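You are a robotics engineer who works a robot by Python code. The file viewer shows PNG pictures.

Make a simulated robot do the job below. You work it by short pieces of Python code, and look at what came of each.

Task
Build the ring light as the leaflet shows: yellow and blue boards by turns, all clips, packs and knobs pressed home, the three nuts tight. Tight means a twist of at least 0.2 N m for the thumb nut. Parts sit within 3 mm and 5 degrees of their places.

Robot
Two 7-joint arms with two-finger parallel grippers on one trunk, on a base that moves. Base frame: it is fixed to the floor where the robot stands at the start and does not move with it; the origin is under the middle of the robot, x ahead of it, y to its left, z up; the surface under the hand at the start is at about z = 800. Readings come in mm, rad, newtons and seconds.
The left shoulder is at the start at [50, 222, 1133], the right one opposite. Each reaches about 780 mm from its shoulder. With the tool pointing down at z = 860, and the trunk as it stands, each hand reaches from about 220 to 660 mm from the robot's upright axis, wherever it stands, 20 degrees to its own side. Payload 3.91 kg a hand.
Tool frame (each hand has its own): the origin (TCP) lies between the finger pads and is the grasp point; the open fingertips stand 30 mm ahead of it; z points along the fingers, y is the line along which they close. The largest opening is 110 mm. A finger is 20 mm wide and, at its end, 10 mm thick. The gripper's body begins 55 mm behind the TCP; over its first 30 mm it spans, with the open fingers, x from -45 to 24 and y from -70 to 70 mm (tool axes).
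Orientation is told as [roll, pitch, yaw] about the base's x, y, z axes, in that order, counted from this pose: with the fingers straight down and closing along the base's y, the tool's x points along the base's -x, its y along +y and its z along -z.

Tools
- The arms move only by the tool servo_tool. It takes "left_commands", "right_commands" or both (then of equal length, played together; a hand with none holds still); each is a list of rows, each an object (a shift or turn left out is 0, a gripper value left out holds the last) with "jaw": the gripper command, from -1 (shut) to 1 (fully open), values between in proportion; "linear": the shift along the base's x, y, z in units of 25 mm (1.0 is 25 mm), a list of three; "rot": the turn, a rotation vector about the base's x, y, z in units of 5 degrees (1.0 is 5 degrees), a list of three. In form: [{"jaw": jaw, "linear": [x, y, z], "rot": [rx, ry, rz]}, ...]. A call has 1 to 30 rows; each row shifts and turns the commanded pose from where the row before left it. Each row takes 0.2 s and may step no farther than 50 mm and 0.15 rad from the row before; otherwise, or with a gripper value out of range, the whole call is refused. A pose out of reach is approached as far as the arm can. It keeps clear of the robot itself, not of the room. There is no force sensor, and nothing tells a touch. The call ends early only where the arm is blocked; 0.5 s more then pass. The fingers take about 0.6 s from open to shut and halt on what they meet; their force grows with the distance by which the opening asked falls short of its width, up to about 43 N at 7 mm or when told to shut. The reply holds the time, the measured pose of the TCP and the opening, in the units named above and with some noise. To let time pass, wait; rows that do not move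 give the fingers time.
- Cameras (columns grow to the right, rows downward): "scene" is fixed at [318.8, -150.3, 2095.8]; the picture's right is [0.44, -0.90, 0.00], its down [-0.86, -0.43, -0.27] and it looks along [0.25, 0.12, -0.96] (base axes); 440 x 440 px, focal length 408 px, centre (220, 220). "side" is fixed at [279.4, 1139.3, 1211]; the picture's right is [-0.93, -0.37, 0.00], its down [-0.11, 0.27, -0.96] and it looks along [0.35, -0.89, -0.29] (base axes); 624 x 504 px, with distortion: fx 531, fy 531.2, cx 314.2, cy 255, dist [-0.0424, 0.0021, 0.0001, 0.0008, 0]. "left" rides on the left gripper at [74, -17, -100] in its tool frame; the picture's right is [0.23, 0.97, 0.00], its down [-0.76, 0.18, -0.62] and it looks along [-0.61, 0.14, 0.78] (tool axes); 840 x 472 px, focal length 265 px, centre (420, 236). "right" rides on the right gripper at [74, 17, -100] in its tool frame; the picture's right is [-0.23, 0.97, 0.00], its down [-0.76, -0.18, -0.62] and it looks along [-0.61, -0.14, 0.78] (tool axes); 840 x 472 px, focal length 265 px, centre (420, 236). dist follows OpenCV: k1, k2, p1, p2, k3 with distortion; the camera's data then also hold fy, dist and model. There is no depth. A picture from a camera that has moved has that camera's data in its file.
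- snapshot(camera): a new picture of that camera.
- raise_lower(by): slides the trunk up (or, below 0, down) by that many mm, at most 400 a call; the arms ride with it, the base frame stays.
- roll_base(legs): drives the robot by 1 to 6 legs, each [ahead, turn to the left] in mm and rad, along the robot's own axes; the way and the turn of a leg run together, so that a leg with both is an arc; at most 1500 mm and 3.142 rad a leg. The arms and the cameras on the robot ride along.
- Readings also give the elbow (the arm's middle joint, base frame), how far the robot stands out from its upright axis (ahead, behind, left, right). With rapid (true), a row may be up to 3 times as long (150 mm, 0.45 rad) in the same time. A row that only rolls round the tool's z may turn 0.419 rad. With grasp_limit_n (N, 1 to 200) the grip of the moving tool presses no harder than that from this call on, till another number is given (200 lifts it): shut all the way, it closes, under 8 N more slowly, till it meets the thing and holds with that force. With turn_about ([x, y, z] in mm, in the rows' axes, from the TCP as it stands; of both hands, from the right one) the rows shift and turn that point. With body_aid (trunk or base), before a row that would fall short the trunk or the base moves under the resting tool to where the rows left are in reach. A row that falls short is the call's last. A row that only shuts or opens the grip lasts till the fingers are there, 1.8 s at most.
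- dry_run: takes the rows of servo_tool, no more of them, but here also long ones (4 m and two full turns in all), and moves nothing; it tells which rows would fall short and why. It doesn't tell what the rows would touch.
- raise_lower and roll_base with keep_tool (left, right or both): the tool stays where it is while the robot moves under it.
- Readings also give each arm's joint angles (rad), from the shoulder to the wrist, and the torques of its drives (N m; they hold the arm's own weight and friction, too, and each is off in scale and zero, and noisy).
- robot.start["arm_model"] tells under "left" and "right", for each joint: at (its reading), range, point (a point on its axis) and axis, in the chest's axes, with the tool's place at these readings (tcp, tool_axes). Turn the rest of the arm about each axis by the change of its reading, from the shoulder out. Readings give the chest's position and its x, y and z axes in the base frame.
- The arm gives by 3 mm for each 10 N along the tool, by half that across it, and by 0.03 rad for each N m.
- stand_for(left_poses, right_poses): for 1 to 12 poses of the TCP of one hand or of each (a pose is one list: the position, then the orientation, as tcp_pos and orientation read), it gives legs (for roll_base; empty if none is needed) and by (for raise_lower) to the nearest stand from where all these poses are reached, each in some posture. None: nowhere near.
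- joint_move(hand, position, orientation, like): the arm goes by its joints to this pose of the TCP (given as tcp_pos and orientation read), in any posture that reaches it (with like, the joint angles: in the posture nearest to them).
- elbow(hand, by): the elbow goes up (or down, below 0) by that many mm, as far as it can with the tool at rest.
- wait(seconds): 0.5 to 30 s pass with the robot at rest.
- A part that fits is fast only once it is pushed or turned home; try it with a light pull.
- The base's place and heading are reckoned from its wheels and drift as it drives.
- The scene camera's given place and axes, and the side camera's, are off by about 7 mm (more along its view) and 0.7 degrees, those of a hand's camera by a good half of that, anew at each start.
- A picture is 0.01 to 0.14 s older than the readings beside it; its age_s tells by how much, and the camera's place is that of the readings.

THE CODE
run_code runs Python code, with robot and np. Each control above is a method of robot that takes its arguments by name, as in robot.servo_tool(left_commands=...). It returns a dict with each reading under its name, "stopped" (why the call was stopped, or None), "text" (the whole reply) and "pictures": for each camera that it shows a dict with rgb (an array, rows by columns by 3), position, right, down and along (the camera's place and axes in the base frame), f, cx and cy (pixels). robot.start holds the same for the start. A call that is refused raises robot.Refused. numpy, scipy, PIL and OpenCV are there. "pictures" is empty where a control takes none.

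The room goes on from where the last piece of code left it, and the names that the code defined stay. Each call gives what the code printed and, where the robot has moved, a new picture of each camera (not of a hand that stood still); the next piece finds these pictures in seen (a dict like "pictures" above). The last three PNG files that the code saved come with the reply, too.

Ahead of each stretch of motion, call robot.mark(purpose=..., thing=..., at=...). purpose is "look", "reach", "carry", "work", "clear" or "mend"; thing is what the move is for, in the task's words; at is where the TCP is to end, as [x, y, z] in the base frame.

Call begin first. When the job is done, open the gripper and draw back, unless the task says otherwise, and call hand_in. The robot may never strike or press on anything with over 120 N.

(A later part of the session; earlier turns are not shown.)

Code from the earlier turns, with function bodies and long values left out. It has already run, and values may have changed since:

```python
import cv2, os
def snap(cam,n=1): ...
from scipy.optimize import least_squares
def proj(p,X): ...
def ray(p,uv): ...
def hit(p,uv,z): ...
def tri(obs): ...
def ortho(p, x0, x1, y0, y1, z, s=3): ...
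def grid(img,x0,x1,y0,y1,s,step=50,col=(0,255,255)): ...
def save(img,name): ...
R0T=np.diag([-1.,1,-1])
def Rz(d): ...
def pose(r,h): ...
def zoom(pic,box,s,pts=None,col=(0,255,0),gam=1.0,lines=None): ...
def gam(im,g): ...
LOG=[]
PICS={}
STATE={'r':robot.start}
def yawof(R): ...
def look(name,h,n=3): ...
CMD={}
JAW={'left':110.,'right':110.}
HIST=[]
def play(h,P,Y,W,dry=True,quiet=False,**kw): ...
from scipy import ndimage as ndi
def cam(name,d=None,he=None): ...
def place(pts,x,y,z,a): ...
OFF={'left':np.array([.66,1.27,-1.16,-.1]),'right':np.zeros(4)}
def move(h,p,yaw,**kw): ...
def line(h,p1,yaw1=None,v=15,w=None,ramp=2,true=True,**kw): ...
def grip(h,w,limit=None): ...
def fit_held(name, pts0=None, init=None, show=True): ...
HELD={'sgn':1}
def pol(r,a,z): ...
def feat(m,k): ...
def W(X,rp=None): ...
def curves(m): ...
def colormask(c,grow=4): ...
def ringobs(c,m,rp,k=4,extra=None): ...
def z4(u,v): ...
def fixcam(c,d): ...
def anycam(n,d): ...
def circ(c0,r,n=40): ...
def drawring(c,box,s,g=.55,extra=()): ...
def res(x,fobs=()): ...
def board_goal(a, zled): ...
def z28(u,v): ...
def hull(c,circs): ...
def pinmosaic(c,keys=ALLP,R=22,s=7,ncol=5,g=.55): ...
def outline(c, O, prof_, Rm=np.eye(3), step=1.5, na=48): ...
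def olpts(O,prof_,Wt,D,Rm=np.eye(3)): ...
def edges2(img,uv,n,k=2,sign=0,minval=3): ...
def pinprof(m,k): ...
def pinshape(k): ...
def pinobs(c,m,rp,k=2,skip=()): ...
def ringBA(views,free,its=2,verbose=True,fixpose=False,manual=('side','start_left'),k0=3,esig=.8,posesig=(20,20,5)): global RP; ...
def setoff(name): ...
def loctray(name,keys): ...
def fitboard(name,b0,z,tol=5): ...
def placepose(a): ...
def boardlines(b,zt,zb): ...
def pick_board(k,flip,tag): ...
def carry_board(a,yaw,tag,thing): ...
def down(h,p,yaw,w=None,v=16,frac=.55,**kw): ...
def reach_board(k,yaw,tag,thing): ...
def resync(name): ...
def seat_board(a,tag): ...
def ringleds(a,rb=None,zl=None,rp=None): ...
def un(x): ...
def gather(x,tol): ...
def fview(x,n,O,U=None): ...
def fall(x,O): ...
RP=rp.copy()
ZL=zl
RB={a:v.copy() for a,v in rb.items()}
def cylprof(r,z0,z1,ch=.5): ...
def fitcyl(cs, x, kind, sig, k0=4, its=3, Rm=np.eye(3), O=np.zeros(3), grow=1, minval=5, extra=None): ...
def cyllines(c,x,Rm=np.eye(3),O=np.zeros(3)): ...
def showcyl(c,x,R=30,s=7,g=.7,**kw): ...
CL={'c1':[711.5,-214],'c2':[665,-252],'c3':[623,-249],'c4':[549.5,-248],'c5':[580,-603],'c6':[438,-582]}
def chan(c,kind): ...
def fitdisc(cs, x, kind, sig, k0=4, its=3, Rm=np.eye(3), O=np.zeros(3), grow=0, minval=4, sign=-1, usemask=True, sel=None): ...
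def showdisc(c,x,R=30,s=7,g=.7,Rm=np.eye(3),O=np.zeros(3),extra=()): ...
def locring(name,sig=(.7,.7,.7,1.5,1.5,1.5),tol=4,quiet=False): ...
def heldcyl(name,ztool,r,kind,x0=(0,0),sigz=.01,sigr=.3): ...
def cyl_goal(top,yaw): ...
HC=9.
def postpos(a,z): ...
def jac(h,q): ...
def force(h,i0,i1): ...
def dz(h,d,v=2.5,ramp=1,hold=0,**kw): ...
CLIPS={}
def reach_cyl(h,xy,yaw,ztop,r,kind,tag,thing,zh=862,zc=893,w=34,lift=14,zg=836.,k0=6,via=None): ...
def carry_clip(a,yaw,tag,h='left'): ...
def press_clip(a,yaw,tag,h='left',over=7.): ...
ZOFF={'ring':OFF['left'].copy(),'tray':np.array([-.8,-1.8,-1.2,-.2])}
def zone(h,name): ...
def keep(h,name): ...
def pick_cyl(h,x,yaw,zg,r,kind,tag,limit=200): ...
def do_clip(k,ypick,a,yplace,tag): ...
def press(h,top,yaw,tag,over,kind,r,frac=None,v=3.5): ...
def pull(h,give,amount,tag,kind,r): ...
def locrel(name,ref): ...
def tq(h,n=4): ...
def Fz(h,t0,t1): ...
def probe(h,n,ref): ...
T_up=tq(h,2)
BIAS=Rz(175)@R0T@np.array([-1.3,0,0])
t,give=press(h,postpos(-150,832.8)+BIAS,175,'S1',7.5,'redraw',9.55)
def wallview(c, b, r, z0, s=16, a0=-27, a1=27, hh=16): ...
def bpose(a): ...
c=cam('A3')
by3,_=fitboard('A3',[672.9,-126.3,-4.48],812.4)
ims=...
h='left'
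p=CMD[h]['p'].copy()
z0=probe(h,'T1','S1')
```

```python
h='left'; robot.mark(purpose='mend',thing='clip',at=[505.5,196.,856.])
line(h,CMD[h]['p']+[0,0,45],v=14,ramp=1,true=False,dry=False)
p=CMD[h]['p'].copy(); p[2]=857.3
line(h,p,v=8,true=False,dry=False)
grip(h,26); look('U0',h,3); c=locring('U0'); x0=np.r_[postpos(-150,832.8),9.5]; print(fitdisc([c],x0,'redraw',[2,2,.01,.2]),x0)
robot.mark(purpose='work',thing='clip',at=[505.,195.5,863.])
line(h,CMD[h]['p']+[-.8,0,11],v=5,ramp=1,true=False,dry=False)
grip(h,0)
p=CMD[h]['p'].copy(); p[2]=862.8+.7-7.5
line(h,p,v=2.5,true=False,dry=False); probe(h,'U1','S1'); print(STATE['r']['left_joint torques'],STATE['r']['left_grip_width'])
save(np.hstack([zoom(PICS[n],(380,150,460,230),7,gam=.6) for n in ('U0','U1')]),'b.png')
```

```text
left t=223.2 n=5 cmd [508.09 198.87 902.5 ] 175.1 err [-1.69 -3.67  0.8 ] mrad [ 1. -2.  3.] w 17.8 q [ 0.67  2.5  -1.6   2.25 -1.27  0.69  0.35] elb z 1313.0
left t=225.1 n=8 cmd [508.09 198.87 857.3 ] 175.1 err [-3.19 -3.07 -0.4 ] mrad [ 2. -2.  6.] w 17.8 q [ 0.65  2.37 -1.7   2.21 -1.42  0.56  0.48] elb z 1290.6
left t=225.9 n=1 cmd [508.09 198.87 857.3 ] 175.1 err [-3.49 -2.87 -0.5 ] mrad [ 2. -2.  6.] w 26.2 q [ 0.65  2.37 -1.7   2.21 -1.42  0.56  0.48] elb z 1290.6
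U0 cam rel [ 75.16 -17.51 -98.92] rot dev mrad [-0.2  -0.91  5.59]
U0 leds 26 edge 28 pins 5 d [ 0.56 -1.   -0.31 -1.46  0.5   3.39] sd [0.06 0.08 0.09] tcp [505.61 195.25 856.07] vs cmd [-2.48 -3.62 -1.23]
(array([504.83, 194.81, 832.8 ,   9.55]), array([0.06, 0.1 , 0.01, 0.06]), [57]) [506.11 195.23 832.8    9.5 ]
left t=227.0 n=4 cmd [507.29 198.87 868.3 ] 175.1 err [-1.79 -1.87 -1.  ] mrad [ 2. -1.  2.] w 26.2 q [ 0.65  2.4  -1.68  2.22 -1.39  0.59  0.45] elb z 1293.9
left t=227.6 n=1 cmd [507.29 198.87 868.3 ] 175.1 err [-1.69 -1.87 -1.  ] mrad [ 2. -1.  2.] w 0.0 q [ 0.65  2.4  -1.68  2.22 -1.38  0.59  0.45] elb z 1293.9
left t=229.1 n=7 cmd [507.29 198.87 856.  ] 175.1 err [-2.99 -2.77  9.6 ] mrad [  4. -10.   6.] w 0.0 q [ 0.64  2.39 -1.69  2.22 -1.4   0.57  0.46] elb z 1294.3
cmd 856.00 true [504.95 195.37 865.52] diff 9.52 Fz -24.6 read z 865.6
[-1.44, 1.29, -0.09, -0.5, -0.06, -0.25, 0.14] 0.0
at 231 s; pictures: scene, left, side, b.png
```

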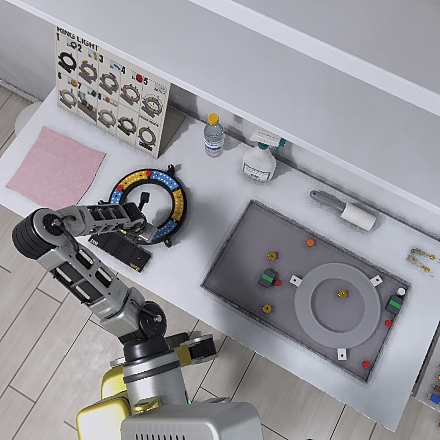

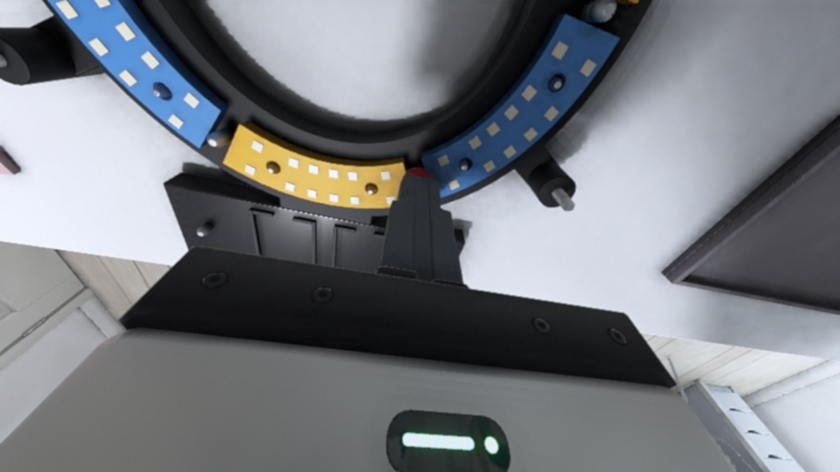

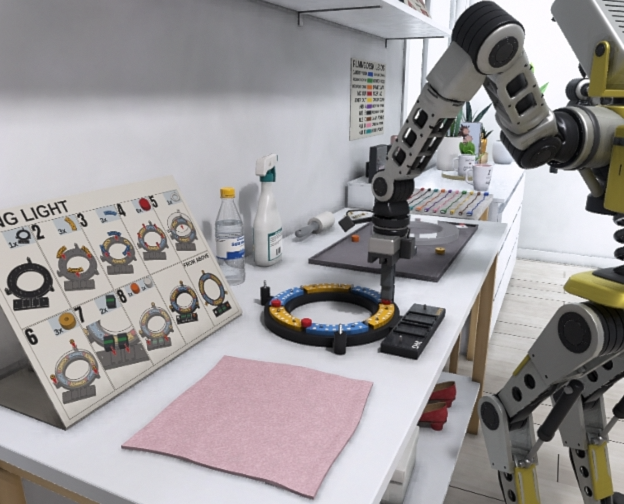

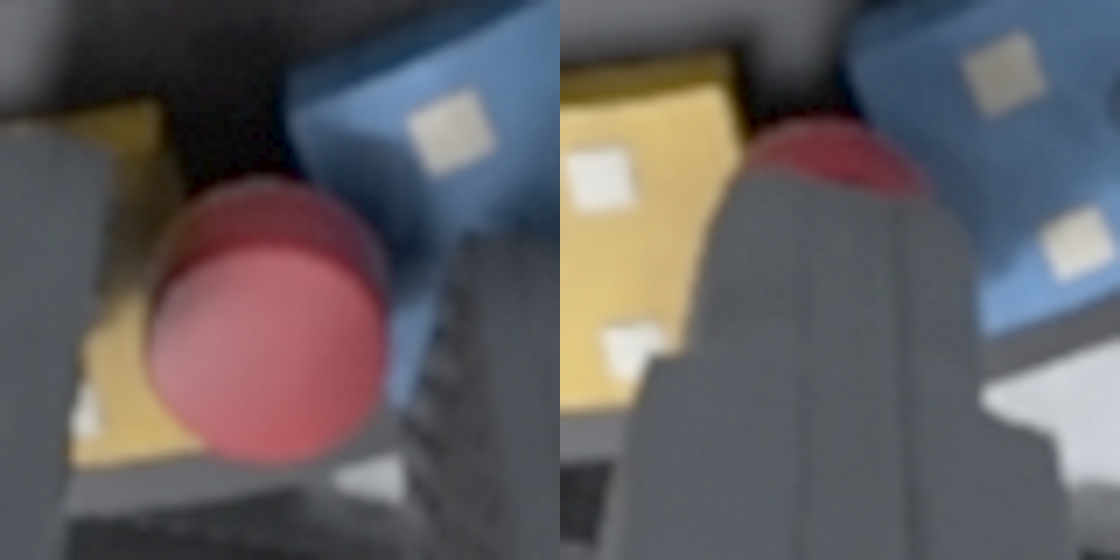

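```python
dz(h,13.5,v=5); grip(h,27)
p=CMD[h]['p'].copy(); p[2]=857.5; p[0]+=.8; p[1]-=.2
line(h,p,v=4,ramp=1,true=False,dry=False); grip(h,0,limit=200)
z0=probe(h,'V0','S1'); print(STATE['r']['left_joint torques']); heldcyl('V0',21.3,9.4,'redraw',x0=(0,0),sigr=.1)
for i in range(3):
    dz(h,1.,v=.4,ramp=0,quiet=True); z=probe(h,'V%d'%(i+1),'S1'); print('   ',STATE['r']['left_joint torques'])
    if z-z0>1.2 or z-CMD[h]['p'][2]<-3: break
```

```text
left t=232.2 n=4 cmd [507.29 198.87 869.5 ] 175.1 err [-1.19 -1.77  0.1 ] mrad [ 1. -2.  2.] w 0.0 q [ 0.65  2.41 -1.68  2.22 -1.37  0.59  0.43] elb z 1296.0
left t=232.8 n=1 cmd [507.29 198.87 869.5 ] 175.1 err [-1.19 -1.87  0.4 ] mrad [ 1. -2.  2.] w 26.9 q [ 0.65  2.41 -1.68  2.23 -1.37  0.59  0.43] elb z 1294.6
left t=234.1 n=5 cmd [508.09 198.67 857.5 ] 175.1 err [-2.09 -3.67  0.3 ] mrad [ 1. -4.  2.] w 26.9 q [ 0.63  2.37 -1.7   2.21 -1.42  0.55  0.48] elb z 1293.7
left t=234.6 n=1 cmd [508.09 198.67 857.5 ] 175.1 err [-2.19 -3.37 -0.1 ] mrad [ 1. -4.  2.] w 17.7 q [ 0.63  2.37 -1.7   2.21 -1.42  0.55  0.48] elb z 1292.3
cmd 857.50 true [505.63 195.31 856.64] diff -0.86 Fz -3.0 read z 857.4
[-1.19, 6.89, 2.64, -0.69, 0.11, -0.18, 0.18]
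V0 held top [ 0.98 -0.46 21.3   9.36] [0.08 0.18 0.01 0.08] [25]
cmd 858.50 true [505.62 195.29 856.59] diff -1.91 Fz 3.6 read z 857.4
    [-0.82, 8.47, 3.71, -1.98, 0.04, -0.09, 0.18]
cmd 859.50 true [505.63 195.28 856.6 ] diff -2.90 Fz 3.1 read z 857.4
    [-1.0, 8.42, 3.32, -1.63, 0.0, -0.03, 0.18]
cmd 860.50 true [505.65 195.31 856.59] diff -3.91 Fz 7.0 read z 857.4
    [-0.28, 9.65, 3.38, -2.44, -0.04, -0.15, 0.09]
at 245 s; pictures: scene, left, side
```

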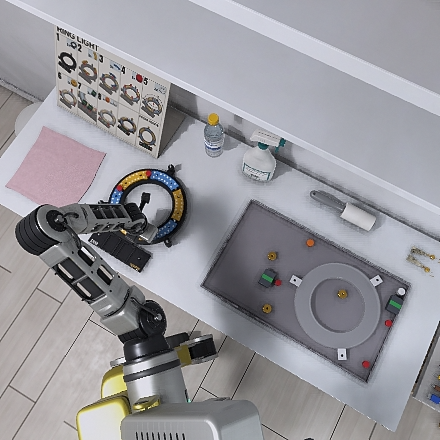

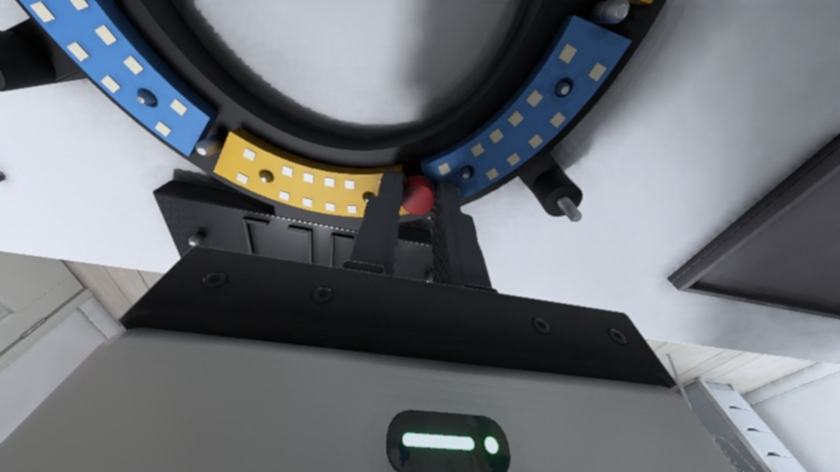

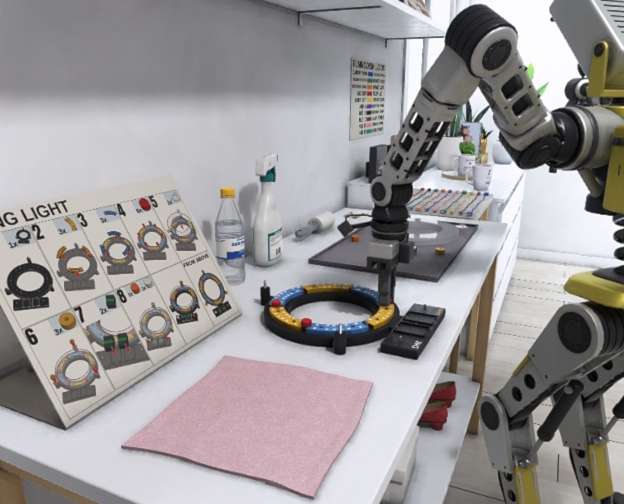

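```python
HC=11.; ZCT=835.3
def quicklook(h,n,k=2):
    p=snap(h,k); r=STATE['r']; p['tcp'],p['R']=pose(r,h); p['w']=r[h+'_grip_width']; p['hand']=h; PICS[n]=p; return p
def pulltest(h,tag,ref,amount,z0):
    dz(h,amount,v=2.,quiet=True); quicklook(h,tag); c=locrel(tag,ref); rose=c['tcp'][2]-z0
    print('pull: rose %.2f, stretch %.2f'%(rose,CMD[h]['p'][2]+OFF[h][2]-c['tcp'][2])); return rose
def letgo(h,back,w):
    return play(h,[CMD[h]['p']-[0,0,back],CMD[h]['p']-[0,0,back]],[CMD[h]['yaw']]*2,[JAW[h],w],dry=False)
h='left'; robot.mark(purpose='clear',thing='clip',at=[505.,195.,875.])
letgo(h,3,28); OFF[h]=np.array([-3.,-3.2,-.3,0.])
def check_clip(a,tag,yaw=175):
    p=postpos(a,858.); robot.mark(purpose='work',thing='clip',at=[float(v) for v in p])
    move(h,postpos(a,868),yaw,zc=877,lift=12,drop=0); look(tag+'0',h,2); locring(tag+'0'); setoff(tag+'0')
    down(h,p,yaw,v=4,frac=.3,dry=False); grip(h,0,limit=200); quicklook(h,tag+'1'); c=locring(tag+'1')
    rose=pulltest(h,tag+'2',tag+'1',3.2,c['tcp'][2])
    assert rose<.8,'loose'
    robot.mark(purpose='clear',thing='clip',at=[float(p[0]),float(p[1]),877.]); letgo(h,3,28)
check_clip(90,'W'); check_clip(30,'X')
```

```text
left t=245.5 n=2 cmd [508.09 198.67 857.5 ] 175.1 err [-1.59 -3.27  0.1 ] mrad [ 1. -6.  4.] w 27.7 q [ 0.63  2.37 -1.7   2.21 -1.42  0.55  0.48] elb z 1288.8
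left t=247.6 n=8 cmd [615.01 348.41 868.3 ] 175.0 err [-1.31 -5.01 -1.3 ] mrad [-1. -3.  5.] w 27.8 q [ 0.96  2.19 -1.81  1.41 -1.01  0.94 -0.25] elb z 1217.0
W0 cam rel [  74.29  -17.66 -100.4 ] rot dev mrad [ 0.74 -2.74  4.44]
W0 leds 40 edge 35 pins 4 d [-0.98  0.5  -0.18  0.05  2.44  2.57] sd [0.07 0.06 0.12] tcp [612.79 344.24 867.01] vs cmd [-2.22 -4.17 -1.29]
left t=248.8 n=4 cmd [614.23 349.37 859.29] 174.7 err [-1.03 -3.07 -1.09] mrad [ 1. -4. -1.] w 27.8 q [ 0.97  2.18 -1.84  1.4  -1.    0.92 -0.26] elb z 1215.5
left t=249.4 n=1 cmd [614.23 349.37 859.29] 174.7 err [-2.33 -3.47 -0.49] mrad [-0. -3. -1.] w 17.8 q [ 0.97  2.18 -1.84  1.41 -1.    0.92 -0.26] elb z 1215.5
W1 leds 30 edge 30 pins 3 d [-0.58 -1.   -0.14  0.96  0.54  3.44] sd [0.07 0.08 0.15] tcp [611.55 345.43 858.5 ] vs cmd [-2.69 -3.94 -0.79]
pull: rose 0.19, stretch 2.51
left t=250.9 n=2 cmd [614.23 349.37 859.49] 174.7 err [-0.83 -2.27 -0.39] mrad [-0. -2. -0.] w 28.0 q [ 0.97  2.17 -1.84  1.4  -1.    0.92 -0.27] elb z 1212.9
left t=252.5 n=5 cmd [700.82 288.23 869.29] 174.7 err [-1.42 -2.33 -0.89] mrad [ 0.  0. -0.] w 28.0 q [ 0.87  1.95 -1.58  1.22 -1.05  1.06 -0.12] elb z 1190.6
X0 cam rel [ 73.67 -17.79 -98.4 ] rot dev mrad [ 0.22 -2.93 -0.2 ]
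X0 leds 23 edge 48 pins 2 d [ 0.36 -1.25  0.11 -0.5   0.39  0.7 ] sd [0.08 0.1  0.17] tcp [699.6  284.98 867.91] vs cmd [-1.22 -3.25 -1.38]
left t=253.6 n=4 cmd [699.82 287.31 859.38] 175.0 err [-2.12 -2.11 -0.38] mrad [-2.  0. -5.] w 27.9 q [ 0.87  1.93 -1.61  1.22 -1.04  1.03 -0.12] elb z 1185.7
left t=254.1 n=1 cmd [699.82 287.31 859.38] 175.0 err [-2.42 -2.51 -0.38] mrad [-0. -2. -5.] w 17.9 q [ 0.87  1.94 -1.61  1.22 -1.04  1.03 -0.11] elb z 1188.7
X1 leds 24 edge 42 pins 2 d [ 1.51 -0.88 -0.57 -0.23  0.77  1.08] sd [0.07 0.08 0.12] tcp [698.53 284.22 857.96] vs cmd [-1.29 -3.09 -1.42]
pull: rose 0.04, stretch 3.20
left t=255.3 n=2 cmd [699.82 287.31 859.58] 175.0 err [-1.92 -1.91 -0.08] mrad [-2.  0. -5.] w 27.8 q [ 0.87  1.94 -1.6   1.22 -1.04  1.03 -0.12] elb z 1188.7
at 255 s; pictures: scene, left, side
```

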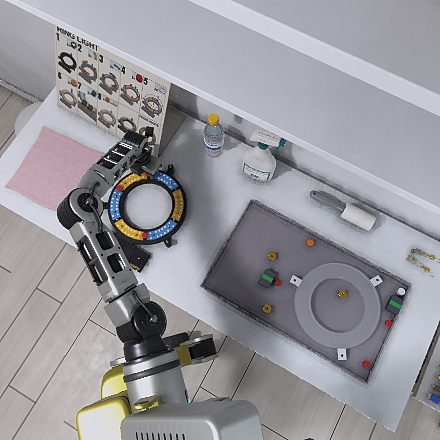

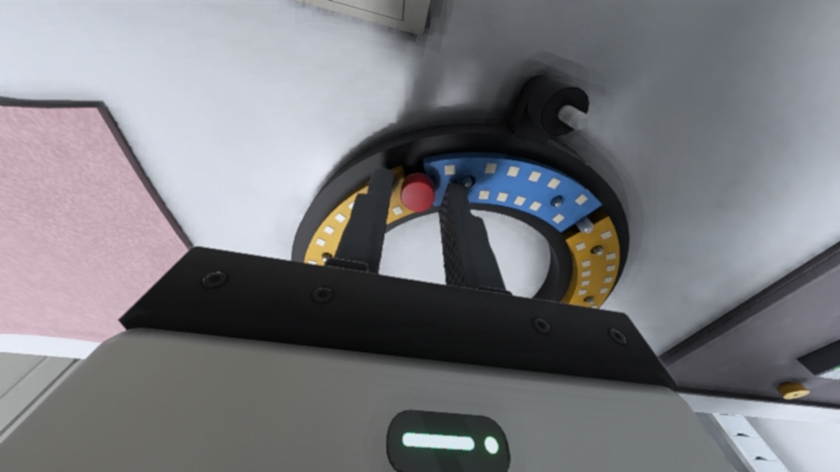

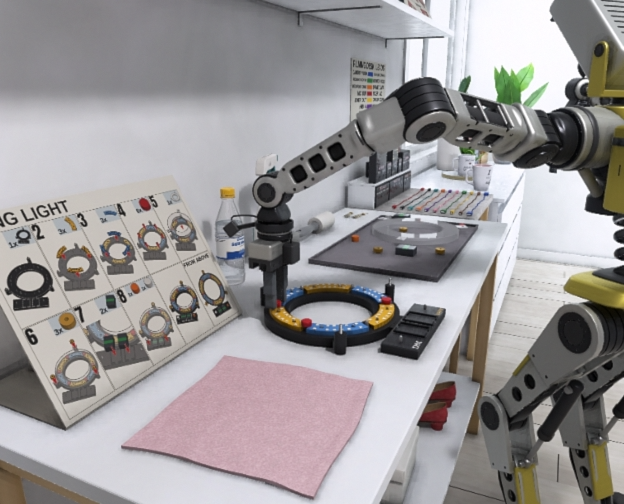

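```python
def carry_clip(a,yaw,tag,h='left',via=None):
    p=cyl_goal(postpos(a,837+HC),yaw); robot.mark(purpose='carry',thing='clip',at=[float(p[0]),float(p[1]),858.])
    move(h,p,yaw,zc=893,lift=14,drop=12,via=via)
    look(tag,h,2); c=locring(tag); setoff(tag); heldcyl(tag,HELD['zt'],9.35,'redraw',x0=HELD['c'][:2],sigr=.1); d=cyl_goal(postpos(a,837+HC),yaw)-c['tcp']; print('to go',d)
    assert np.abs(d).max()<5
def press_clip(a,yaw,tag,h='left'):
    HELD['thing']='clip'; t,give=press(h,postpos(a,ZCT),yaw,tag+'3',7,'redraw',9.35)
    assert abs(t[2]-ZCT)<1.8 and give>4
    rose=pulltest(h,tag+'4',tag+'3',give+2.8,HELD['pressed'][2]); CLIPS[a]=(t,give,rose)
    assert rose<1.,'loose'
    robot.mark(purpose='clear',thing='clip',at=[float(t[0]),float(t[1]),877.]); letgo(h,2.5,34)
def get_clip(k,ypick,tag,**kw):
    zone('left','tray'); x,n=reach_cyl('left',np.array(CL[k]),ypick,815.,9.3,'redraw',tag+'0','clip',zh=864,**kw); keep('left','tray'); assert n>50
    pick_cyl('left',x,ypick,837.8,9.35,'redraw',tag+'1'); assert 16.5<STATE['r']['left_grip_width']<19.5
ZOFF['ring']=np.array([-2.5,-3.,-.6,0]); ZOFF['tray']=np.array([-2.5,-2.6,-.6,0])
get_clip('c4',86,'K',lift=24)
zone('left','ring'); carry_clip(150,86,'K2'); keep('left','ring'); press_clip(150,86,'K')
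save(np.vstack([PICS['K0']['rgb'],PICS['K3']['rgb']]),'a.png')
```

```text
left t=259.5 n=19 cmd [ 553.14 -245.12  864.6 ] 86.0 err [-0.94 -3.78 -2.5 ] mrad [ 3. -4.  0.] w 33.9 q [ 1.    0.89 -1.08  1.81 -1.91  1.67  0.02] elb z 1031.9
K0 cam rel [  73.22  -16.97 -100.75] rot dev mrad [-2.02 -0.83  0.53]
K0 found [ 552.32 -250.33  815.      9.4 ] [72] shift [ 1.68 -2.6 ]
left t=260.6 n=4 cmd [ 553.29 -246.88  839.18] 86.0 err [-3.19 -3.02 -2.08] mrad [-1. -3.  5.] w 33.9 q [ 0.96  0.88 -1.11  1.78 -1.95  1.62  0.01] elb z 1022.7
left t=261.2 n=1 cmd [ 553.29 -246.88  839.18] 86.0 err [-3.19 -3.02 -2.08] mrad [-1. -3.  5.] w 17.3 q [ 0.96  0.88 -1.11  1.78 -1.95  1.62  0.01] elb z 1022.7
K1 cam rel [  73.97  -17.02 -100.18] rot dev mrad [ 1.03 -0.77  2.69]
K1 held top [-0.39  0.22 22.29 10.07] [0.11 0.23 0.01 0.1 ] [34]
left t=265.7 n=20 cmd [518.46 303.39 870.89] 86.0 err [-1.56 -2.29 -1.59] mrad [-1. -3.  5.] w 17.2 q [ 1.02  2.49 -1.87  1.89 -1.28  0.84 -1.57] elb z 1244.8
K2 cam rel [ 72.38 -16.81 -99.78] rot dev mrad [ 0.71 -2.5   3.12]
K2 leds 28 edge 22 pins 1 d [-0.14 -0.52 -0.54 -0.56 -0.76  1.27] sd [0.08 0.08 0.13] tcp [516.79 301.28 868.7 ] vs cmd [-1.66 -2.1  -2.19]
K2 held top [-0.58  0.18 22.29  9.37] [0.14 0.19 0.01 0.09] [23]
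to go [-0.89 -1.08  1.59]
left t=267.4 n=8 cmd [517.57 302.31 852.78] 85.7 err [-2.57 -2.41  4.82] mrad [ 4. -4. -0.] w 17.2 q [ 1.03  2.46 -1.91  1.89 -1.3   0.81 -1.55] elb z 1241.5
K3 cam rel [  73.67  -18.29 -100.12] rot dev mrad [-1.31 -0.68  1.71]
K3 leds 28 edge 23 pins 1 d [-0.24 -0.98 -0.26 -0.69 -0.62  2.08] sd [0.08 0.07 0.13] tcp [515.28 299.04 857.41] vs cmd [-2.29 -3.27  4.62]
K3 held top [-0.36  0.15 22.29  9.43] [0.13 0.16 0.01 0.09] [24]
top [515.25 299.48 835.11] wanted [515.77 300.79 835.3 ] give 6.8 F [  2.     0.87 -16.96  -0.18   0.04  -0.01]
pull: rose -0.09, stretch 2.89
left t=269.4 n=2 cmd [517.57 302.31 859.89] 85.7 err [-2.47 -3.11 -1.49] mrad [-1. -3. -0.] w 34.1 q [ 1.02  2.47 -1.9   1.89 -1.29  0.81 -1.56] elb z 1239.5
at 269 s; pictures: scene, left, side, a.png
```

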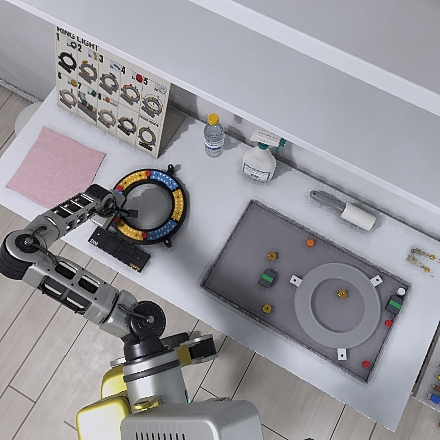

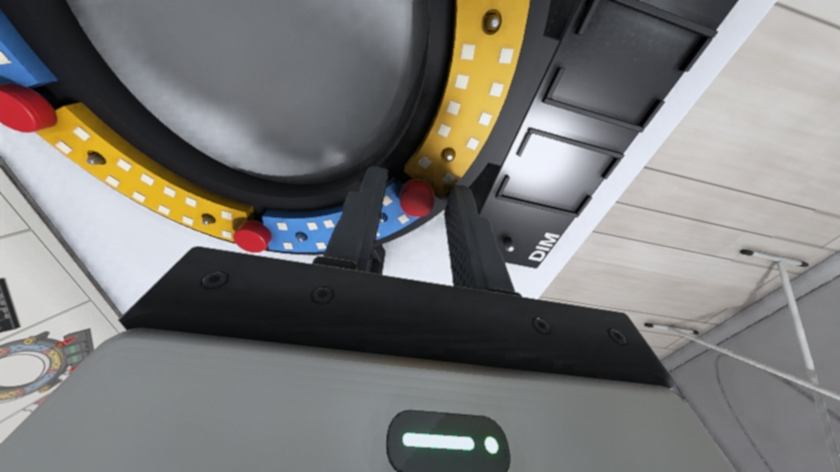

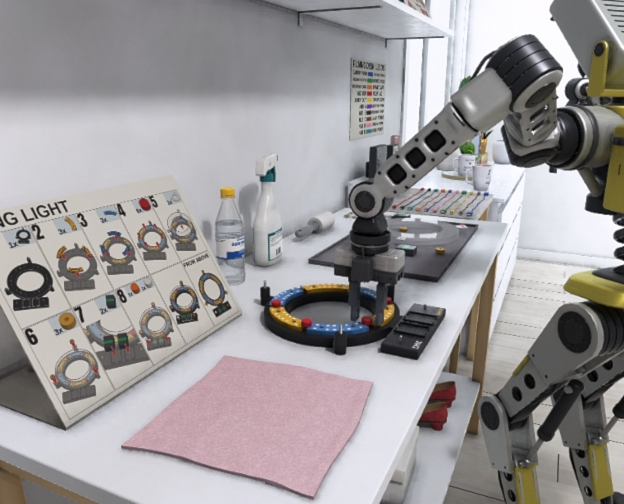

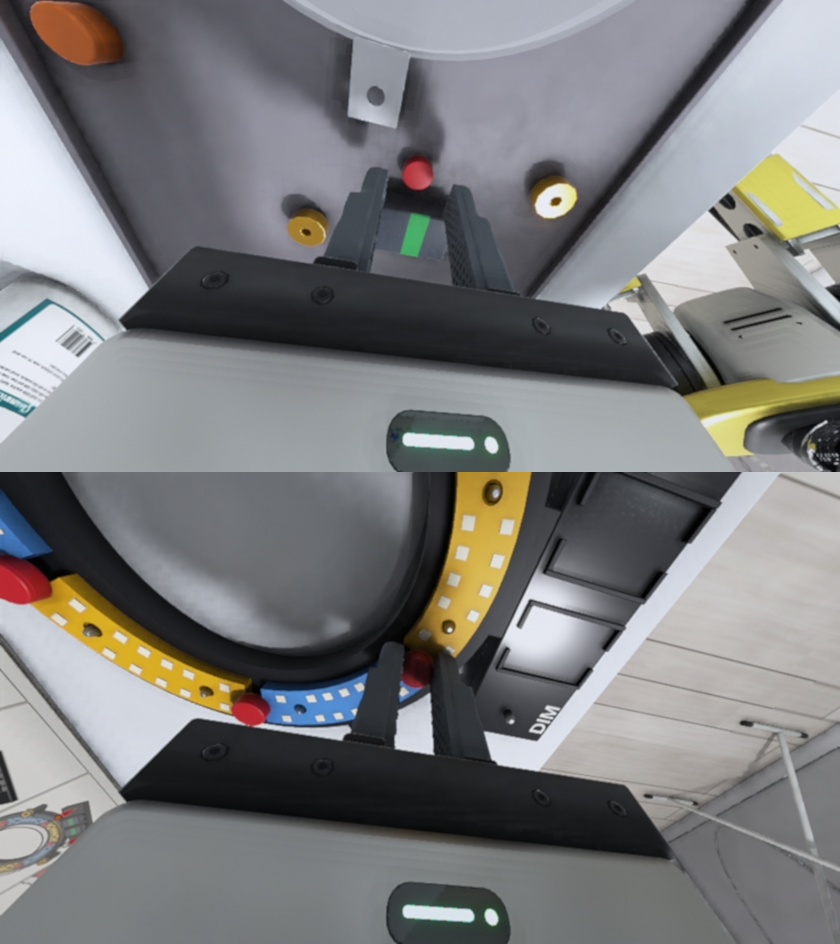

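```python
cr=PICS['A0r']; print('rack',[hit(cr,uv,0) for uv in [(80,135),(92,209),(30,262)]])
# scene camera correction from known points
scn=snap('scene',4)
def redspots(c):
    g=chan(c,'redonly'); lab,n=ndi.label(g>45); return np.array([np.array(ndi.center_of_mass(np.clip(g-30,0,None),lab,i+1))[::-1]+.5 for i in range(n)])
sp=redspots(scn); X=np.array([postpos(a,833) for a in (30,90,-150)]+[[*CL['c5'],812],[*CL['c6'],812]]); uv=proj(scn,X); j=np.linalg.norm(uv[:,None]-sp[None],axis=2).argmin(1); print(uv-sp[j])
s=least_squares(lambda d: np.r_[(proj(fixcam(scn,d),X)-sp[j]).ravel()/.3,d/[8,8,8,12,12,25]],np.zeros(6),loss='soft_l1'); DSC=s.x; print(DSC,s.fun[:10]*.3)
scc=fixcam(scn,DSC); sdc=fixcam(snap('side',3),PICS['side']['d'])
print('spray base',hit(sdc,(268,266),800),'top',tri([(sdc,(267,160)),(scc,(266,138))]))
print('water base',hit(sdc,(232,285),800),'cap',tri([(sdc,(227,189)),(scc,(213,118))]))
print('leaflet corner',tri([(sdc,(242,314)),(scc,(158,158))]),'top corner',tri([(sdc,(173,176)),(scc,(171,80))]))
b=(380,760,-660,-400)
save(np.hstack([grid(ortho(c_,*b,812,3),*b,3,step=25) for c_ in [cam('A0'),scc]]),'a.png')
```

```text
rack [array([ -973.72, -1415.99,     0.  ]), array([-1004.63, -1852.31,     0.  ]), array([-1406.78, -2493.71,     0.  ])]
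[[ 6.06 -3.62]
 [ 5.62 -3.83]
 [ 5.03 -4.11]
 [ 2.24  0.47]
 [ 1.35  0.23]]
[  3.29  -0.94  -5.24  -1.18  -6.37 -21.51] [ 0.15 -0.11 -0.26  0.3   0.19 -0.15 -0.06 -0.22 -0.03  0.26]
spray base [854.7   -1.32 800.  ] top (array([ 868.31,  -42.14, 1057.5 ]), [array([0.6, 0.3]), array([ 0. , -0.6])])
water base [870.21 153.26 800.  ] cap (array([ 883.9,  130.5, 1013.2]), [array([0.3, 0.2]), array([ 0. , -0.2])])
leaflet corner (array([772.27, 290.43, 799.55]), [array([-0.7, -0.3]), array([-0. ,  0.4])]) top corner (array([ 916.51,  280.63, 1061.91]), [array([-0.6, -0.4]), array([0.1, 0.5])])
at 269 s; pictures: a.png
```

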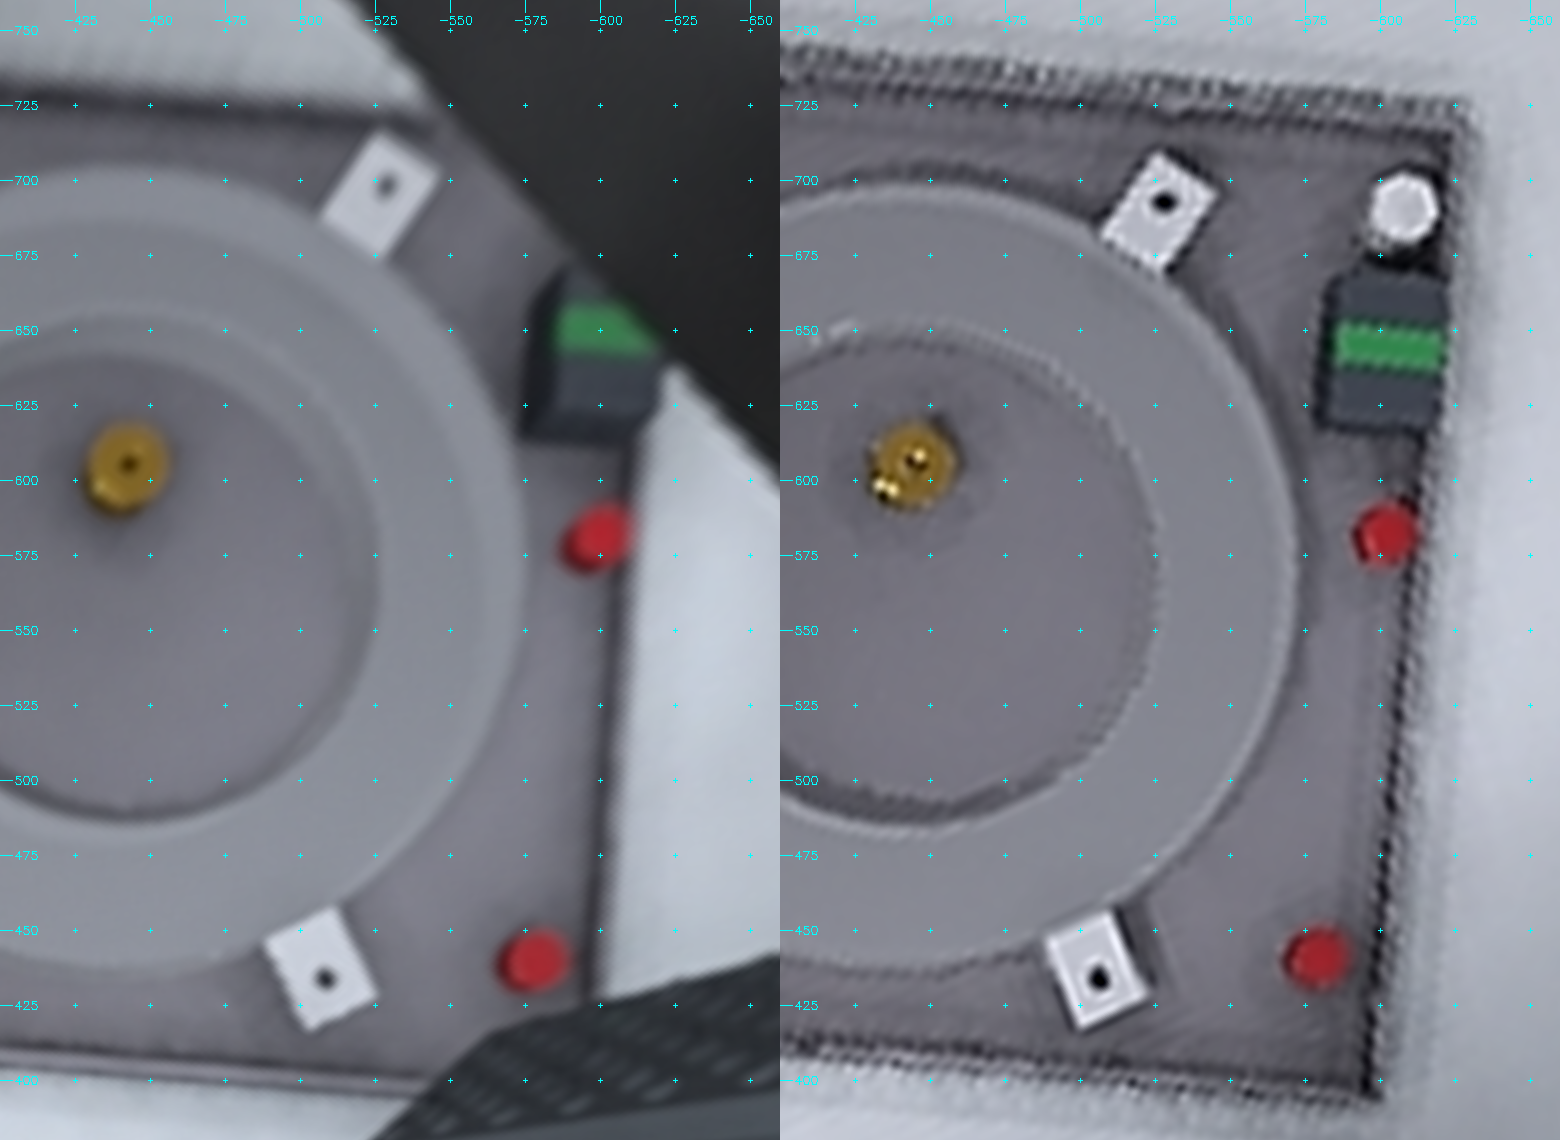

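```python
HC=10.; ZCT=834.5; ZCTRAY=814.2
def drive(legs):
    b0=np.array(STATE['r']['robot x, y, heading'],float); c0=np.array(STATE['r']['chest position'],float)
    r=robot.roll_base(legs=[[float(a),float(np.radians(b))] for a,b in legs]); STATE['r']=r; LOG.append(r)
    b1=np.array(r['robot x, y, heading'],float); c1=np.array(r['chest position'],float); dth=np.degrees(b1[2]-b0[2])
    print('base',b1,c1,'stopped',r['stopped'],'t',r['time_s'])
    for h in ('left','right'):
        p,R=pose(r,h); y=CMD[h]['yaw']+dth; pr=c1+Rz(dth)@(CMD[h]['p']-c0)
        if r['stopped']: pr=p; y=y+((yawof(R)-y+180)%360-180); OFF[h]=np.zeros(4)
        else: OFF[h][:3]=Rz(dth)@OFF[h][:3]
        CMD[h]={'p':pr,'yaw':y}; print(h,p,'vs tracked',p-pr,OFF[h],'yaw %.1f'%y)
    return r
robot.mark(purpose='reach',thing='clip',at=[582.,-598.,838.])
move('left',[628,16,915],132,zc=915,lift=26,drop=0)
drive([[-12,-46.5],[76,0]])
look('L0','left',2);
```

```text
left t=272.4 n=13 cmd [629.66  18.1  917.19] 131.7 err [-0.66 -0.9  -0.19] mrad [ 1. -4.  3.] w 34.1 q [ 0.48  1.92 -0.82  1.99 -1.4   1.17  0.18] elb z 1214.8
base [  65.3  -151.9    -1.67] [  67.  -151.5 1132.9] stopped None t 275.8
left [ 518.1 -486.5  915.3] vs tracked [-0.81 -1.58 -1.79] [-2.67 -0.21 -2.19  0.27] yaw 84.5
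right [-170.7 -478.  1039.2] vs tracked [ 1.72 -2.82 -2.8 ] [0. 0. 0. 0.] yaw -95.7
L0 cam rel [  72.42  -16.85 -100.27] rot dev mrad [-1.35 -3.95 -1.04]
at 276 s; pictures: scene, right, left, side
```

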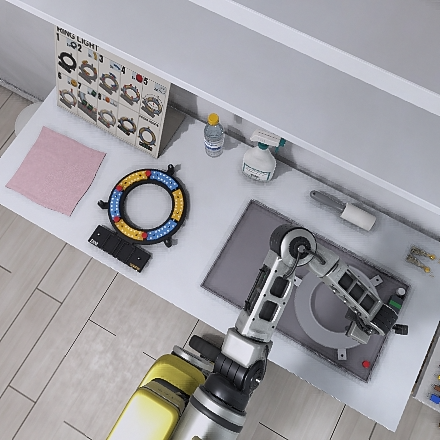

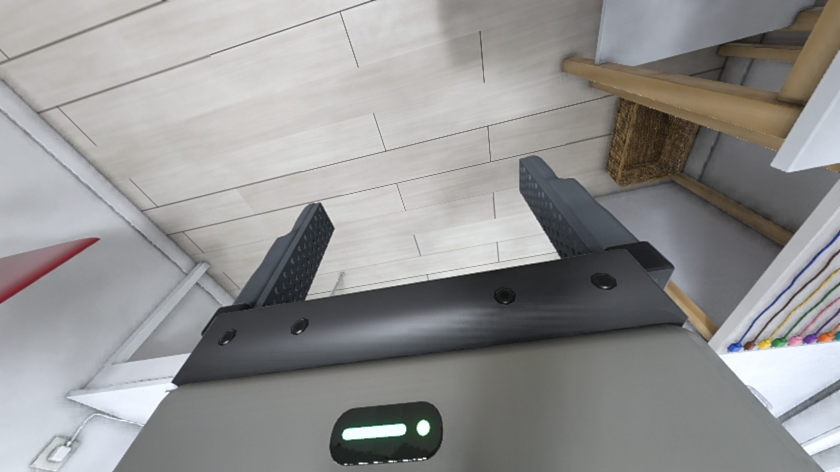

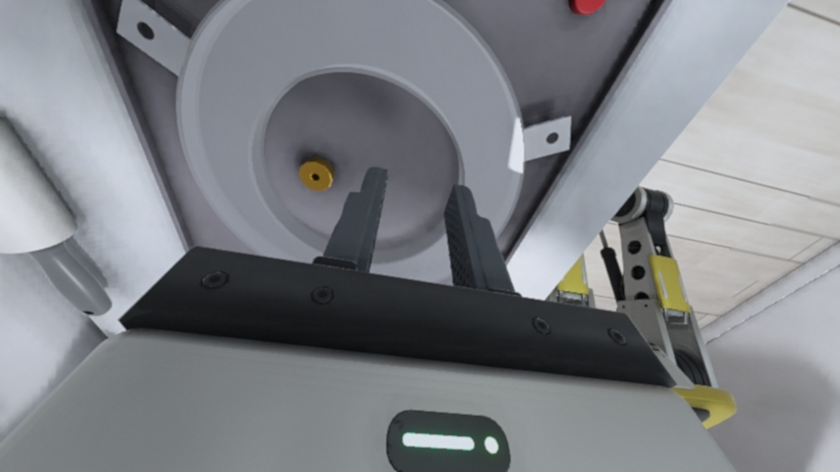

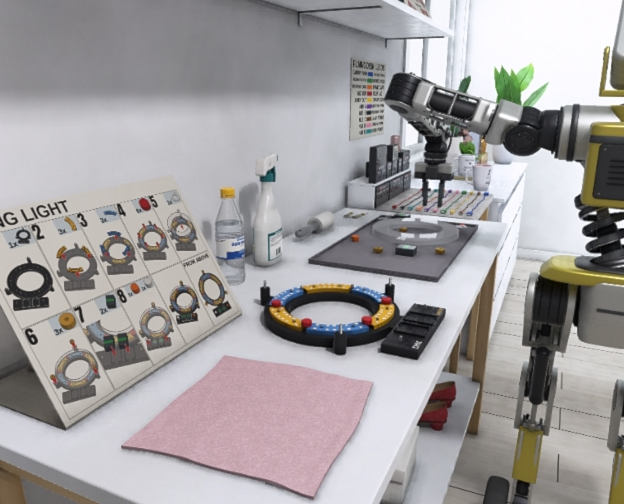

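```python
cr=seen['right']; print('wall foot',[hit(cr,uv,0) for uv in [(0,100),(150,217),(205,268)]],'red tip ray',[cr['position']+ray(cr,(98,239))*d for d in (500,1000,1500)])
# nut geometry from earlier views
NUT={'n1':[622,-197],'n2':[463,-247],'n3':[605,-442]}
def nutfit(views,xy,z=816,r=12.7,sig=(4,4,3,1)):
    return fitdisc([cam(v) for v in views],[xy[0],xy[1],z,r],'yellowraw',list(sig),k0=4)
print(nutfit(['A0','A1','K0'],NUT['n1']),nutfit(['A0','A1','K0'],NUT['n2']),nutfit(['A0','A1','I0','H0'],NUT['n3']))
c=cam('L0'); print('nut',hit(c,(315,177),816),'tabs',hit(c,(553,137),815),hit(c,(146,31),815))
c=cam('A0'); print('A0 nut',hit(c,(431.5,226),816),'tabs',hit(c,(343.5,177.7),815),hit(c,(422.3,271),815),hit(c,(499.5,175.7),815))
save(np.hstack([zoom(PICS['K0'],(520,160,590,230),9,gam=.8),zoom(PICS['K0'],(275,195,345,265),9,gam=.8)]),'a.png')
```

```text
wall foot [array([-1773.27,   -98.38,     0.  ]), array([-1727.27,  -697.08,     0.  ]), array([-1755.86, -1083.43,     0.  ])] red tip ray [array([-576.5 , -473.19,  894.49]), array([-1006.4 ,  -539.68,   647.98]), array([-1436.29,  -606.16,   401.47])]
(array([ 620.85, -196.08,  814.04,   13.31]), array([0.25, 0.15, 0.35, 0.09]), [72, 72, 59]) (array([ 461.97, -247.88,  814.88,   13.05]), array([0.08, 0.09, 0.2 , 0.07]), [72, 72, 40]) (array([ 602.04, -441.26,  817.46,   12.84]), array([0.07, 0.09, 0.08, 0.05]), [72, 72, 72, 60])
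nut [ 597.67 -450.87  816.  ] tabs [ 419.62 -507.19  815.  ] [ 687.39 -533.17  815.  ]
A0 nut [ 601.93 -440.87  816.  ] tabs [ 432.65 -506.5   815.  ] [ 693.89 -526.4   815.  ] [ 581.16 -289.83  815.  ]
at 276 s; pictures: a.png
```

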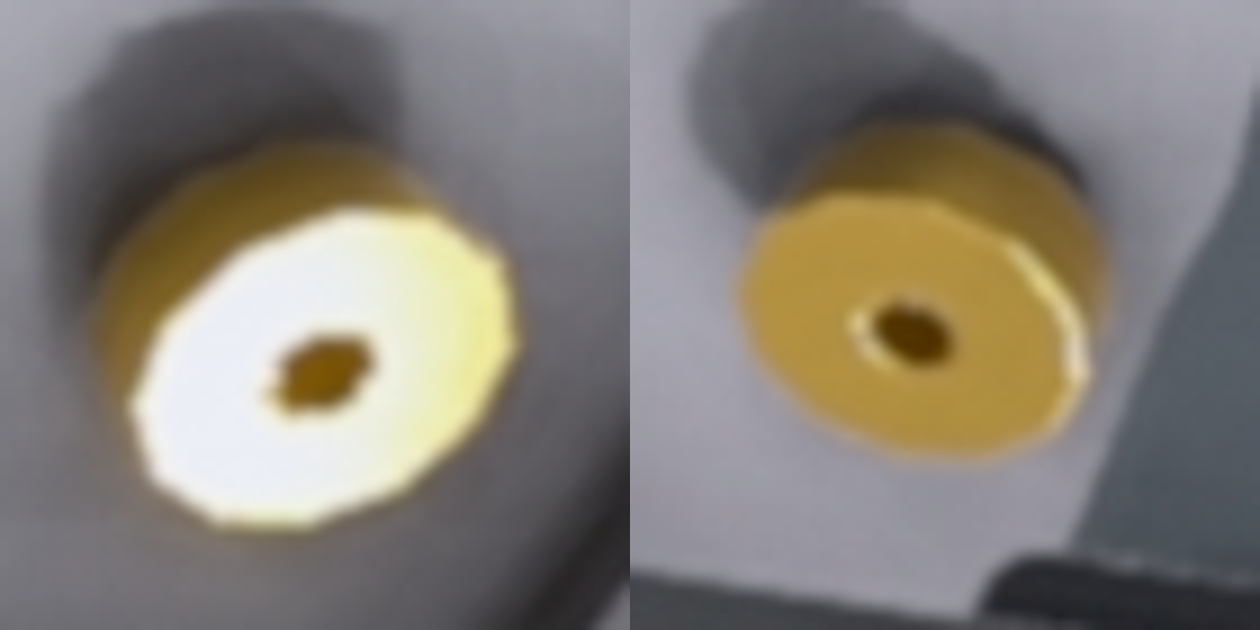

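```python
OFF['left']=np.array([-1.2,-1.3,-1.5,0.])
x,n=reach_cyl('left',np.array([574.4,-610.]),85,ZCTRAY,9.35,'redraw','L1','clip',zh=866,zc=915,lift=0,zg=838.)
c=cam('L1'); b=(530,730,-660,-560)
save(np.hstack([gam(grid(ortho(c,*b,z,6),*b,6,step=10),.7) for z in (804,814)]),'a.png')
```

```text
left t=277.6 n=6 cmd [ 575.6 -608.7  867.5] 85.0 err [-0.5 -0.6 -1.8] mrad [ 2. -2.  0.] w 34.1 q [ 0.6   1.26 -0.55  1.3  -1.84  1.58 -0.09] elb z 1061.0
L1 cam rel [ 72.91 -17.1  -99.11] rot dev mrad [-1.68 -1.44  0.55]
L1 found [ 571.85 -610.34  814.2     9.31] [72] shift [-2.55 -0.34]
at 278 s; pictures: scene, left, side, a.png
```

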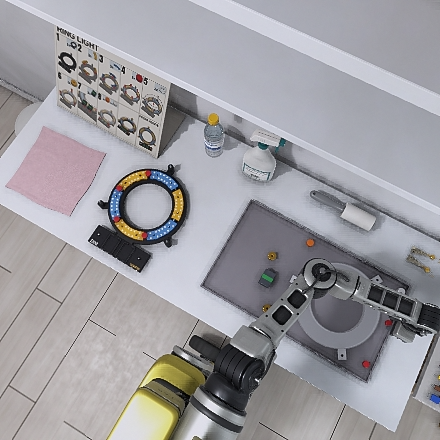

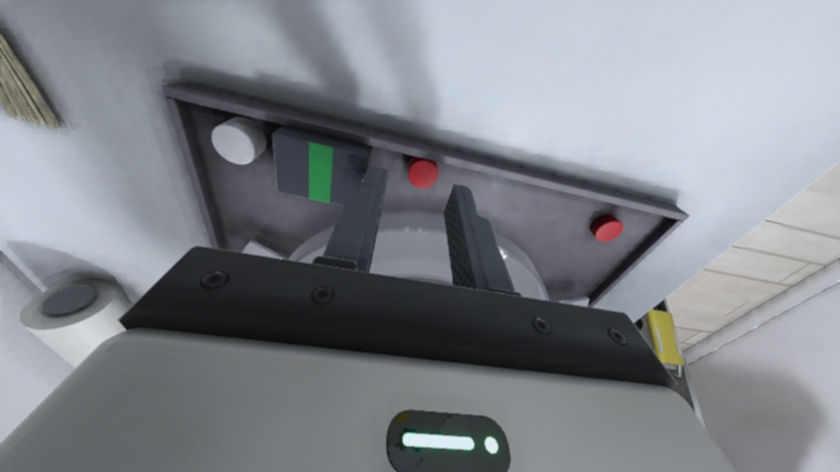

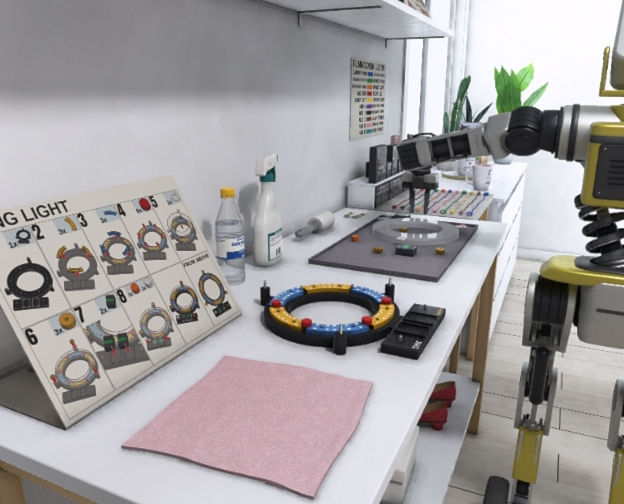

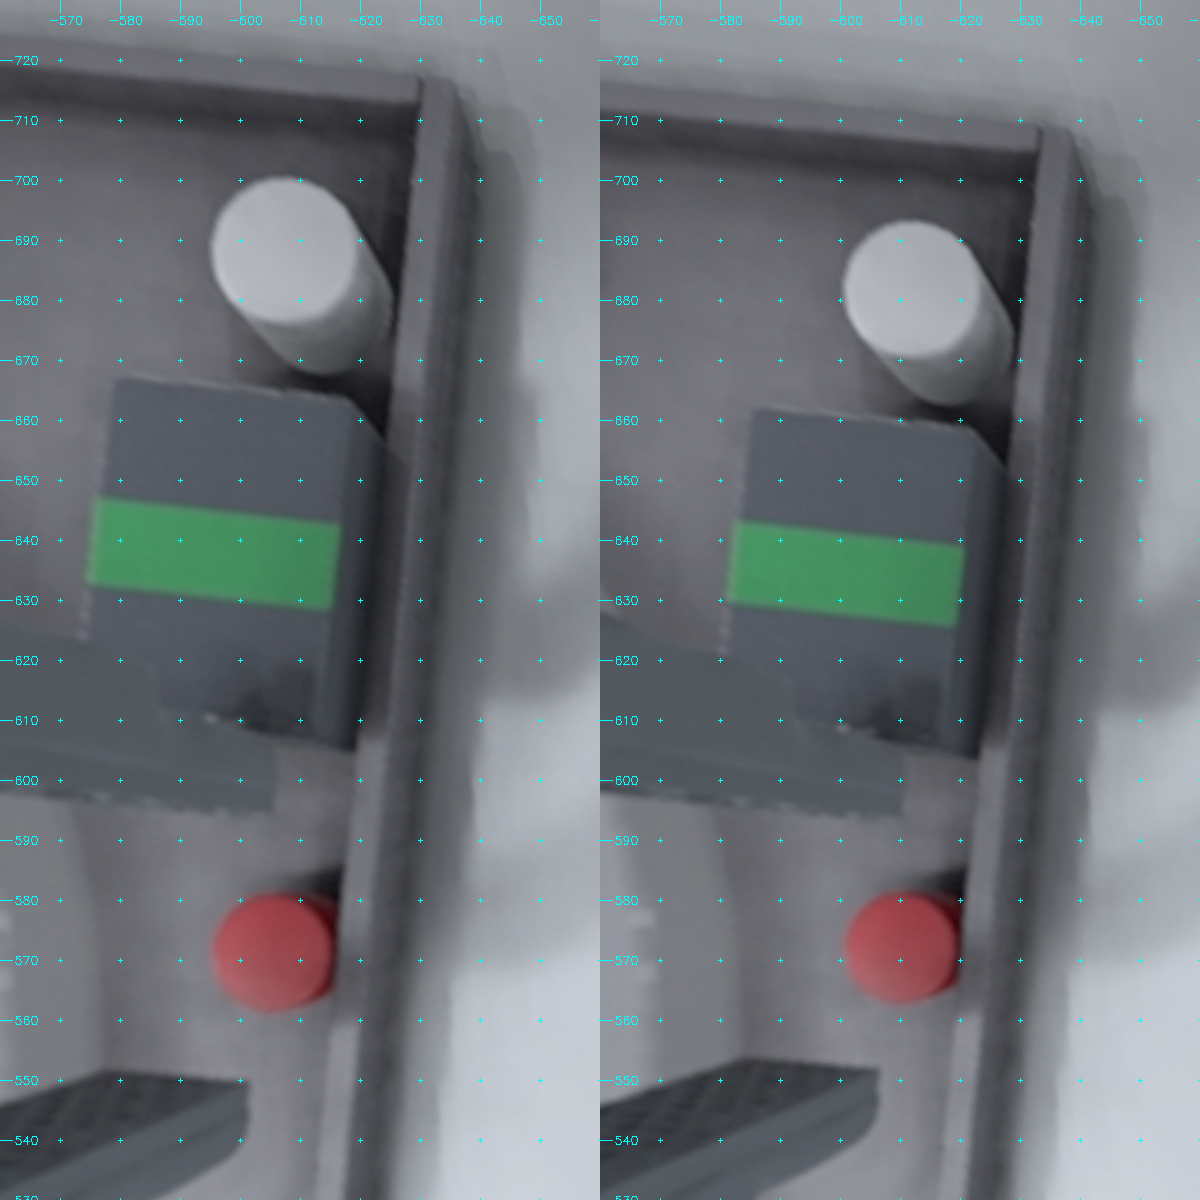

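```python
xg=x.copy(); xg[:2]+=(Rz(84.2)@[3.6,0,0])[:2]
def pick_cyl(h,x,yaw,zg,r,kind,tag,limit=200,x0=(0,0)):
    down(h,[x[0],x[1],zg-.6],yaw,v=10); grip(h,0,limit=limit); look(tag,h,2)
    z=np.mean([HIST[-1]['p'][2],HIST[-2]['p'][2],cam(tag)['tcp'][2],zg]); HELD['zt']=z-x[2]; HELD['r']=r; HELD['kind']=kind
    return heldcyl(tag,HELD['zt'],r,kind,x0=x0,sigr=.1)
pick_cyl('left',xg,84.2,838.,9.35,'redraw','L2',x0=(3.6,0)); assert 16.5<STATE['r']['left_grip_width']<19.5
c=cam('L2'); save(showdisc(c,HELD['c'],45,7,Rm=c['R'],O=c['tcp']),'a.png')
robot.mark(purpose='carry',thing='clip',at=[593.,134.,858.])
move('left',[520,-450,900],84.2,zc=900,lift=24,drop=0)
drive([[0,45]])
look('L3','left',2);
```

```text
left t=278.8 n=4 cmd [ 572.66 -606.63  839.53] 84.2 err [-1.56 -1.07 -1.43] mrad [ 1. -1.  9.] w 34.1 q [ 0.55  1.25 -0.56  1.3  -1.84  1.51 -0.09] elb z 1048.2
left t=279.3 n=1 cmd [ 572.66 -606.63  839.53] 84.2 err [-1.56 -1.17 -1.53] mrad [-0. -2. -2.] w 17.8 q [ 0.55  1.25 -0.56  1.3  -1.84  1.51 -0.1 ] elb z 1048.2
L2 cam rel [ 73.22 -18.28 -99.96] rot dev mrad [ 0.32 -1.45 -0.75]
L2 held top [ 3.84  0.08 23.83  9.47] [0.09 0.14 0.01 0.07] [42]
left t=281.6 n=9 cmd [ 520.44 -449.86  902.13] 84.2 err [-3.94 -2.94 -2.13] mrad [-0. -2. -0.] w 17.7 q [ 0.39  2.05 -0.91  2.09 -1.37  0.97  0.14] elb z 1253.2
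base [  68.3  -152.4    -0.85] [  66.8 -151.8 1133. ] stopped None t 284.1
left [593.7 -27.9 901.7] vs tracked [-0.32 -4.75 -0.53] [-0.2  -0.42 -2.13  0.01] yaw 131.2
right [ 141.6 -548.3 1039.2] vs tracked [ 1.23 -0.84 -2.9 ] [0. 0. 0. 0.] yaw -48.7
L3 cam rel [ 73.05 -18.42 -99.24] rot dev mrad [ 0.76 -0.01  2.93]
at 284 s; pictures: scene, right, left, side, a.png
```

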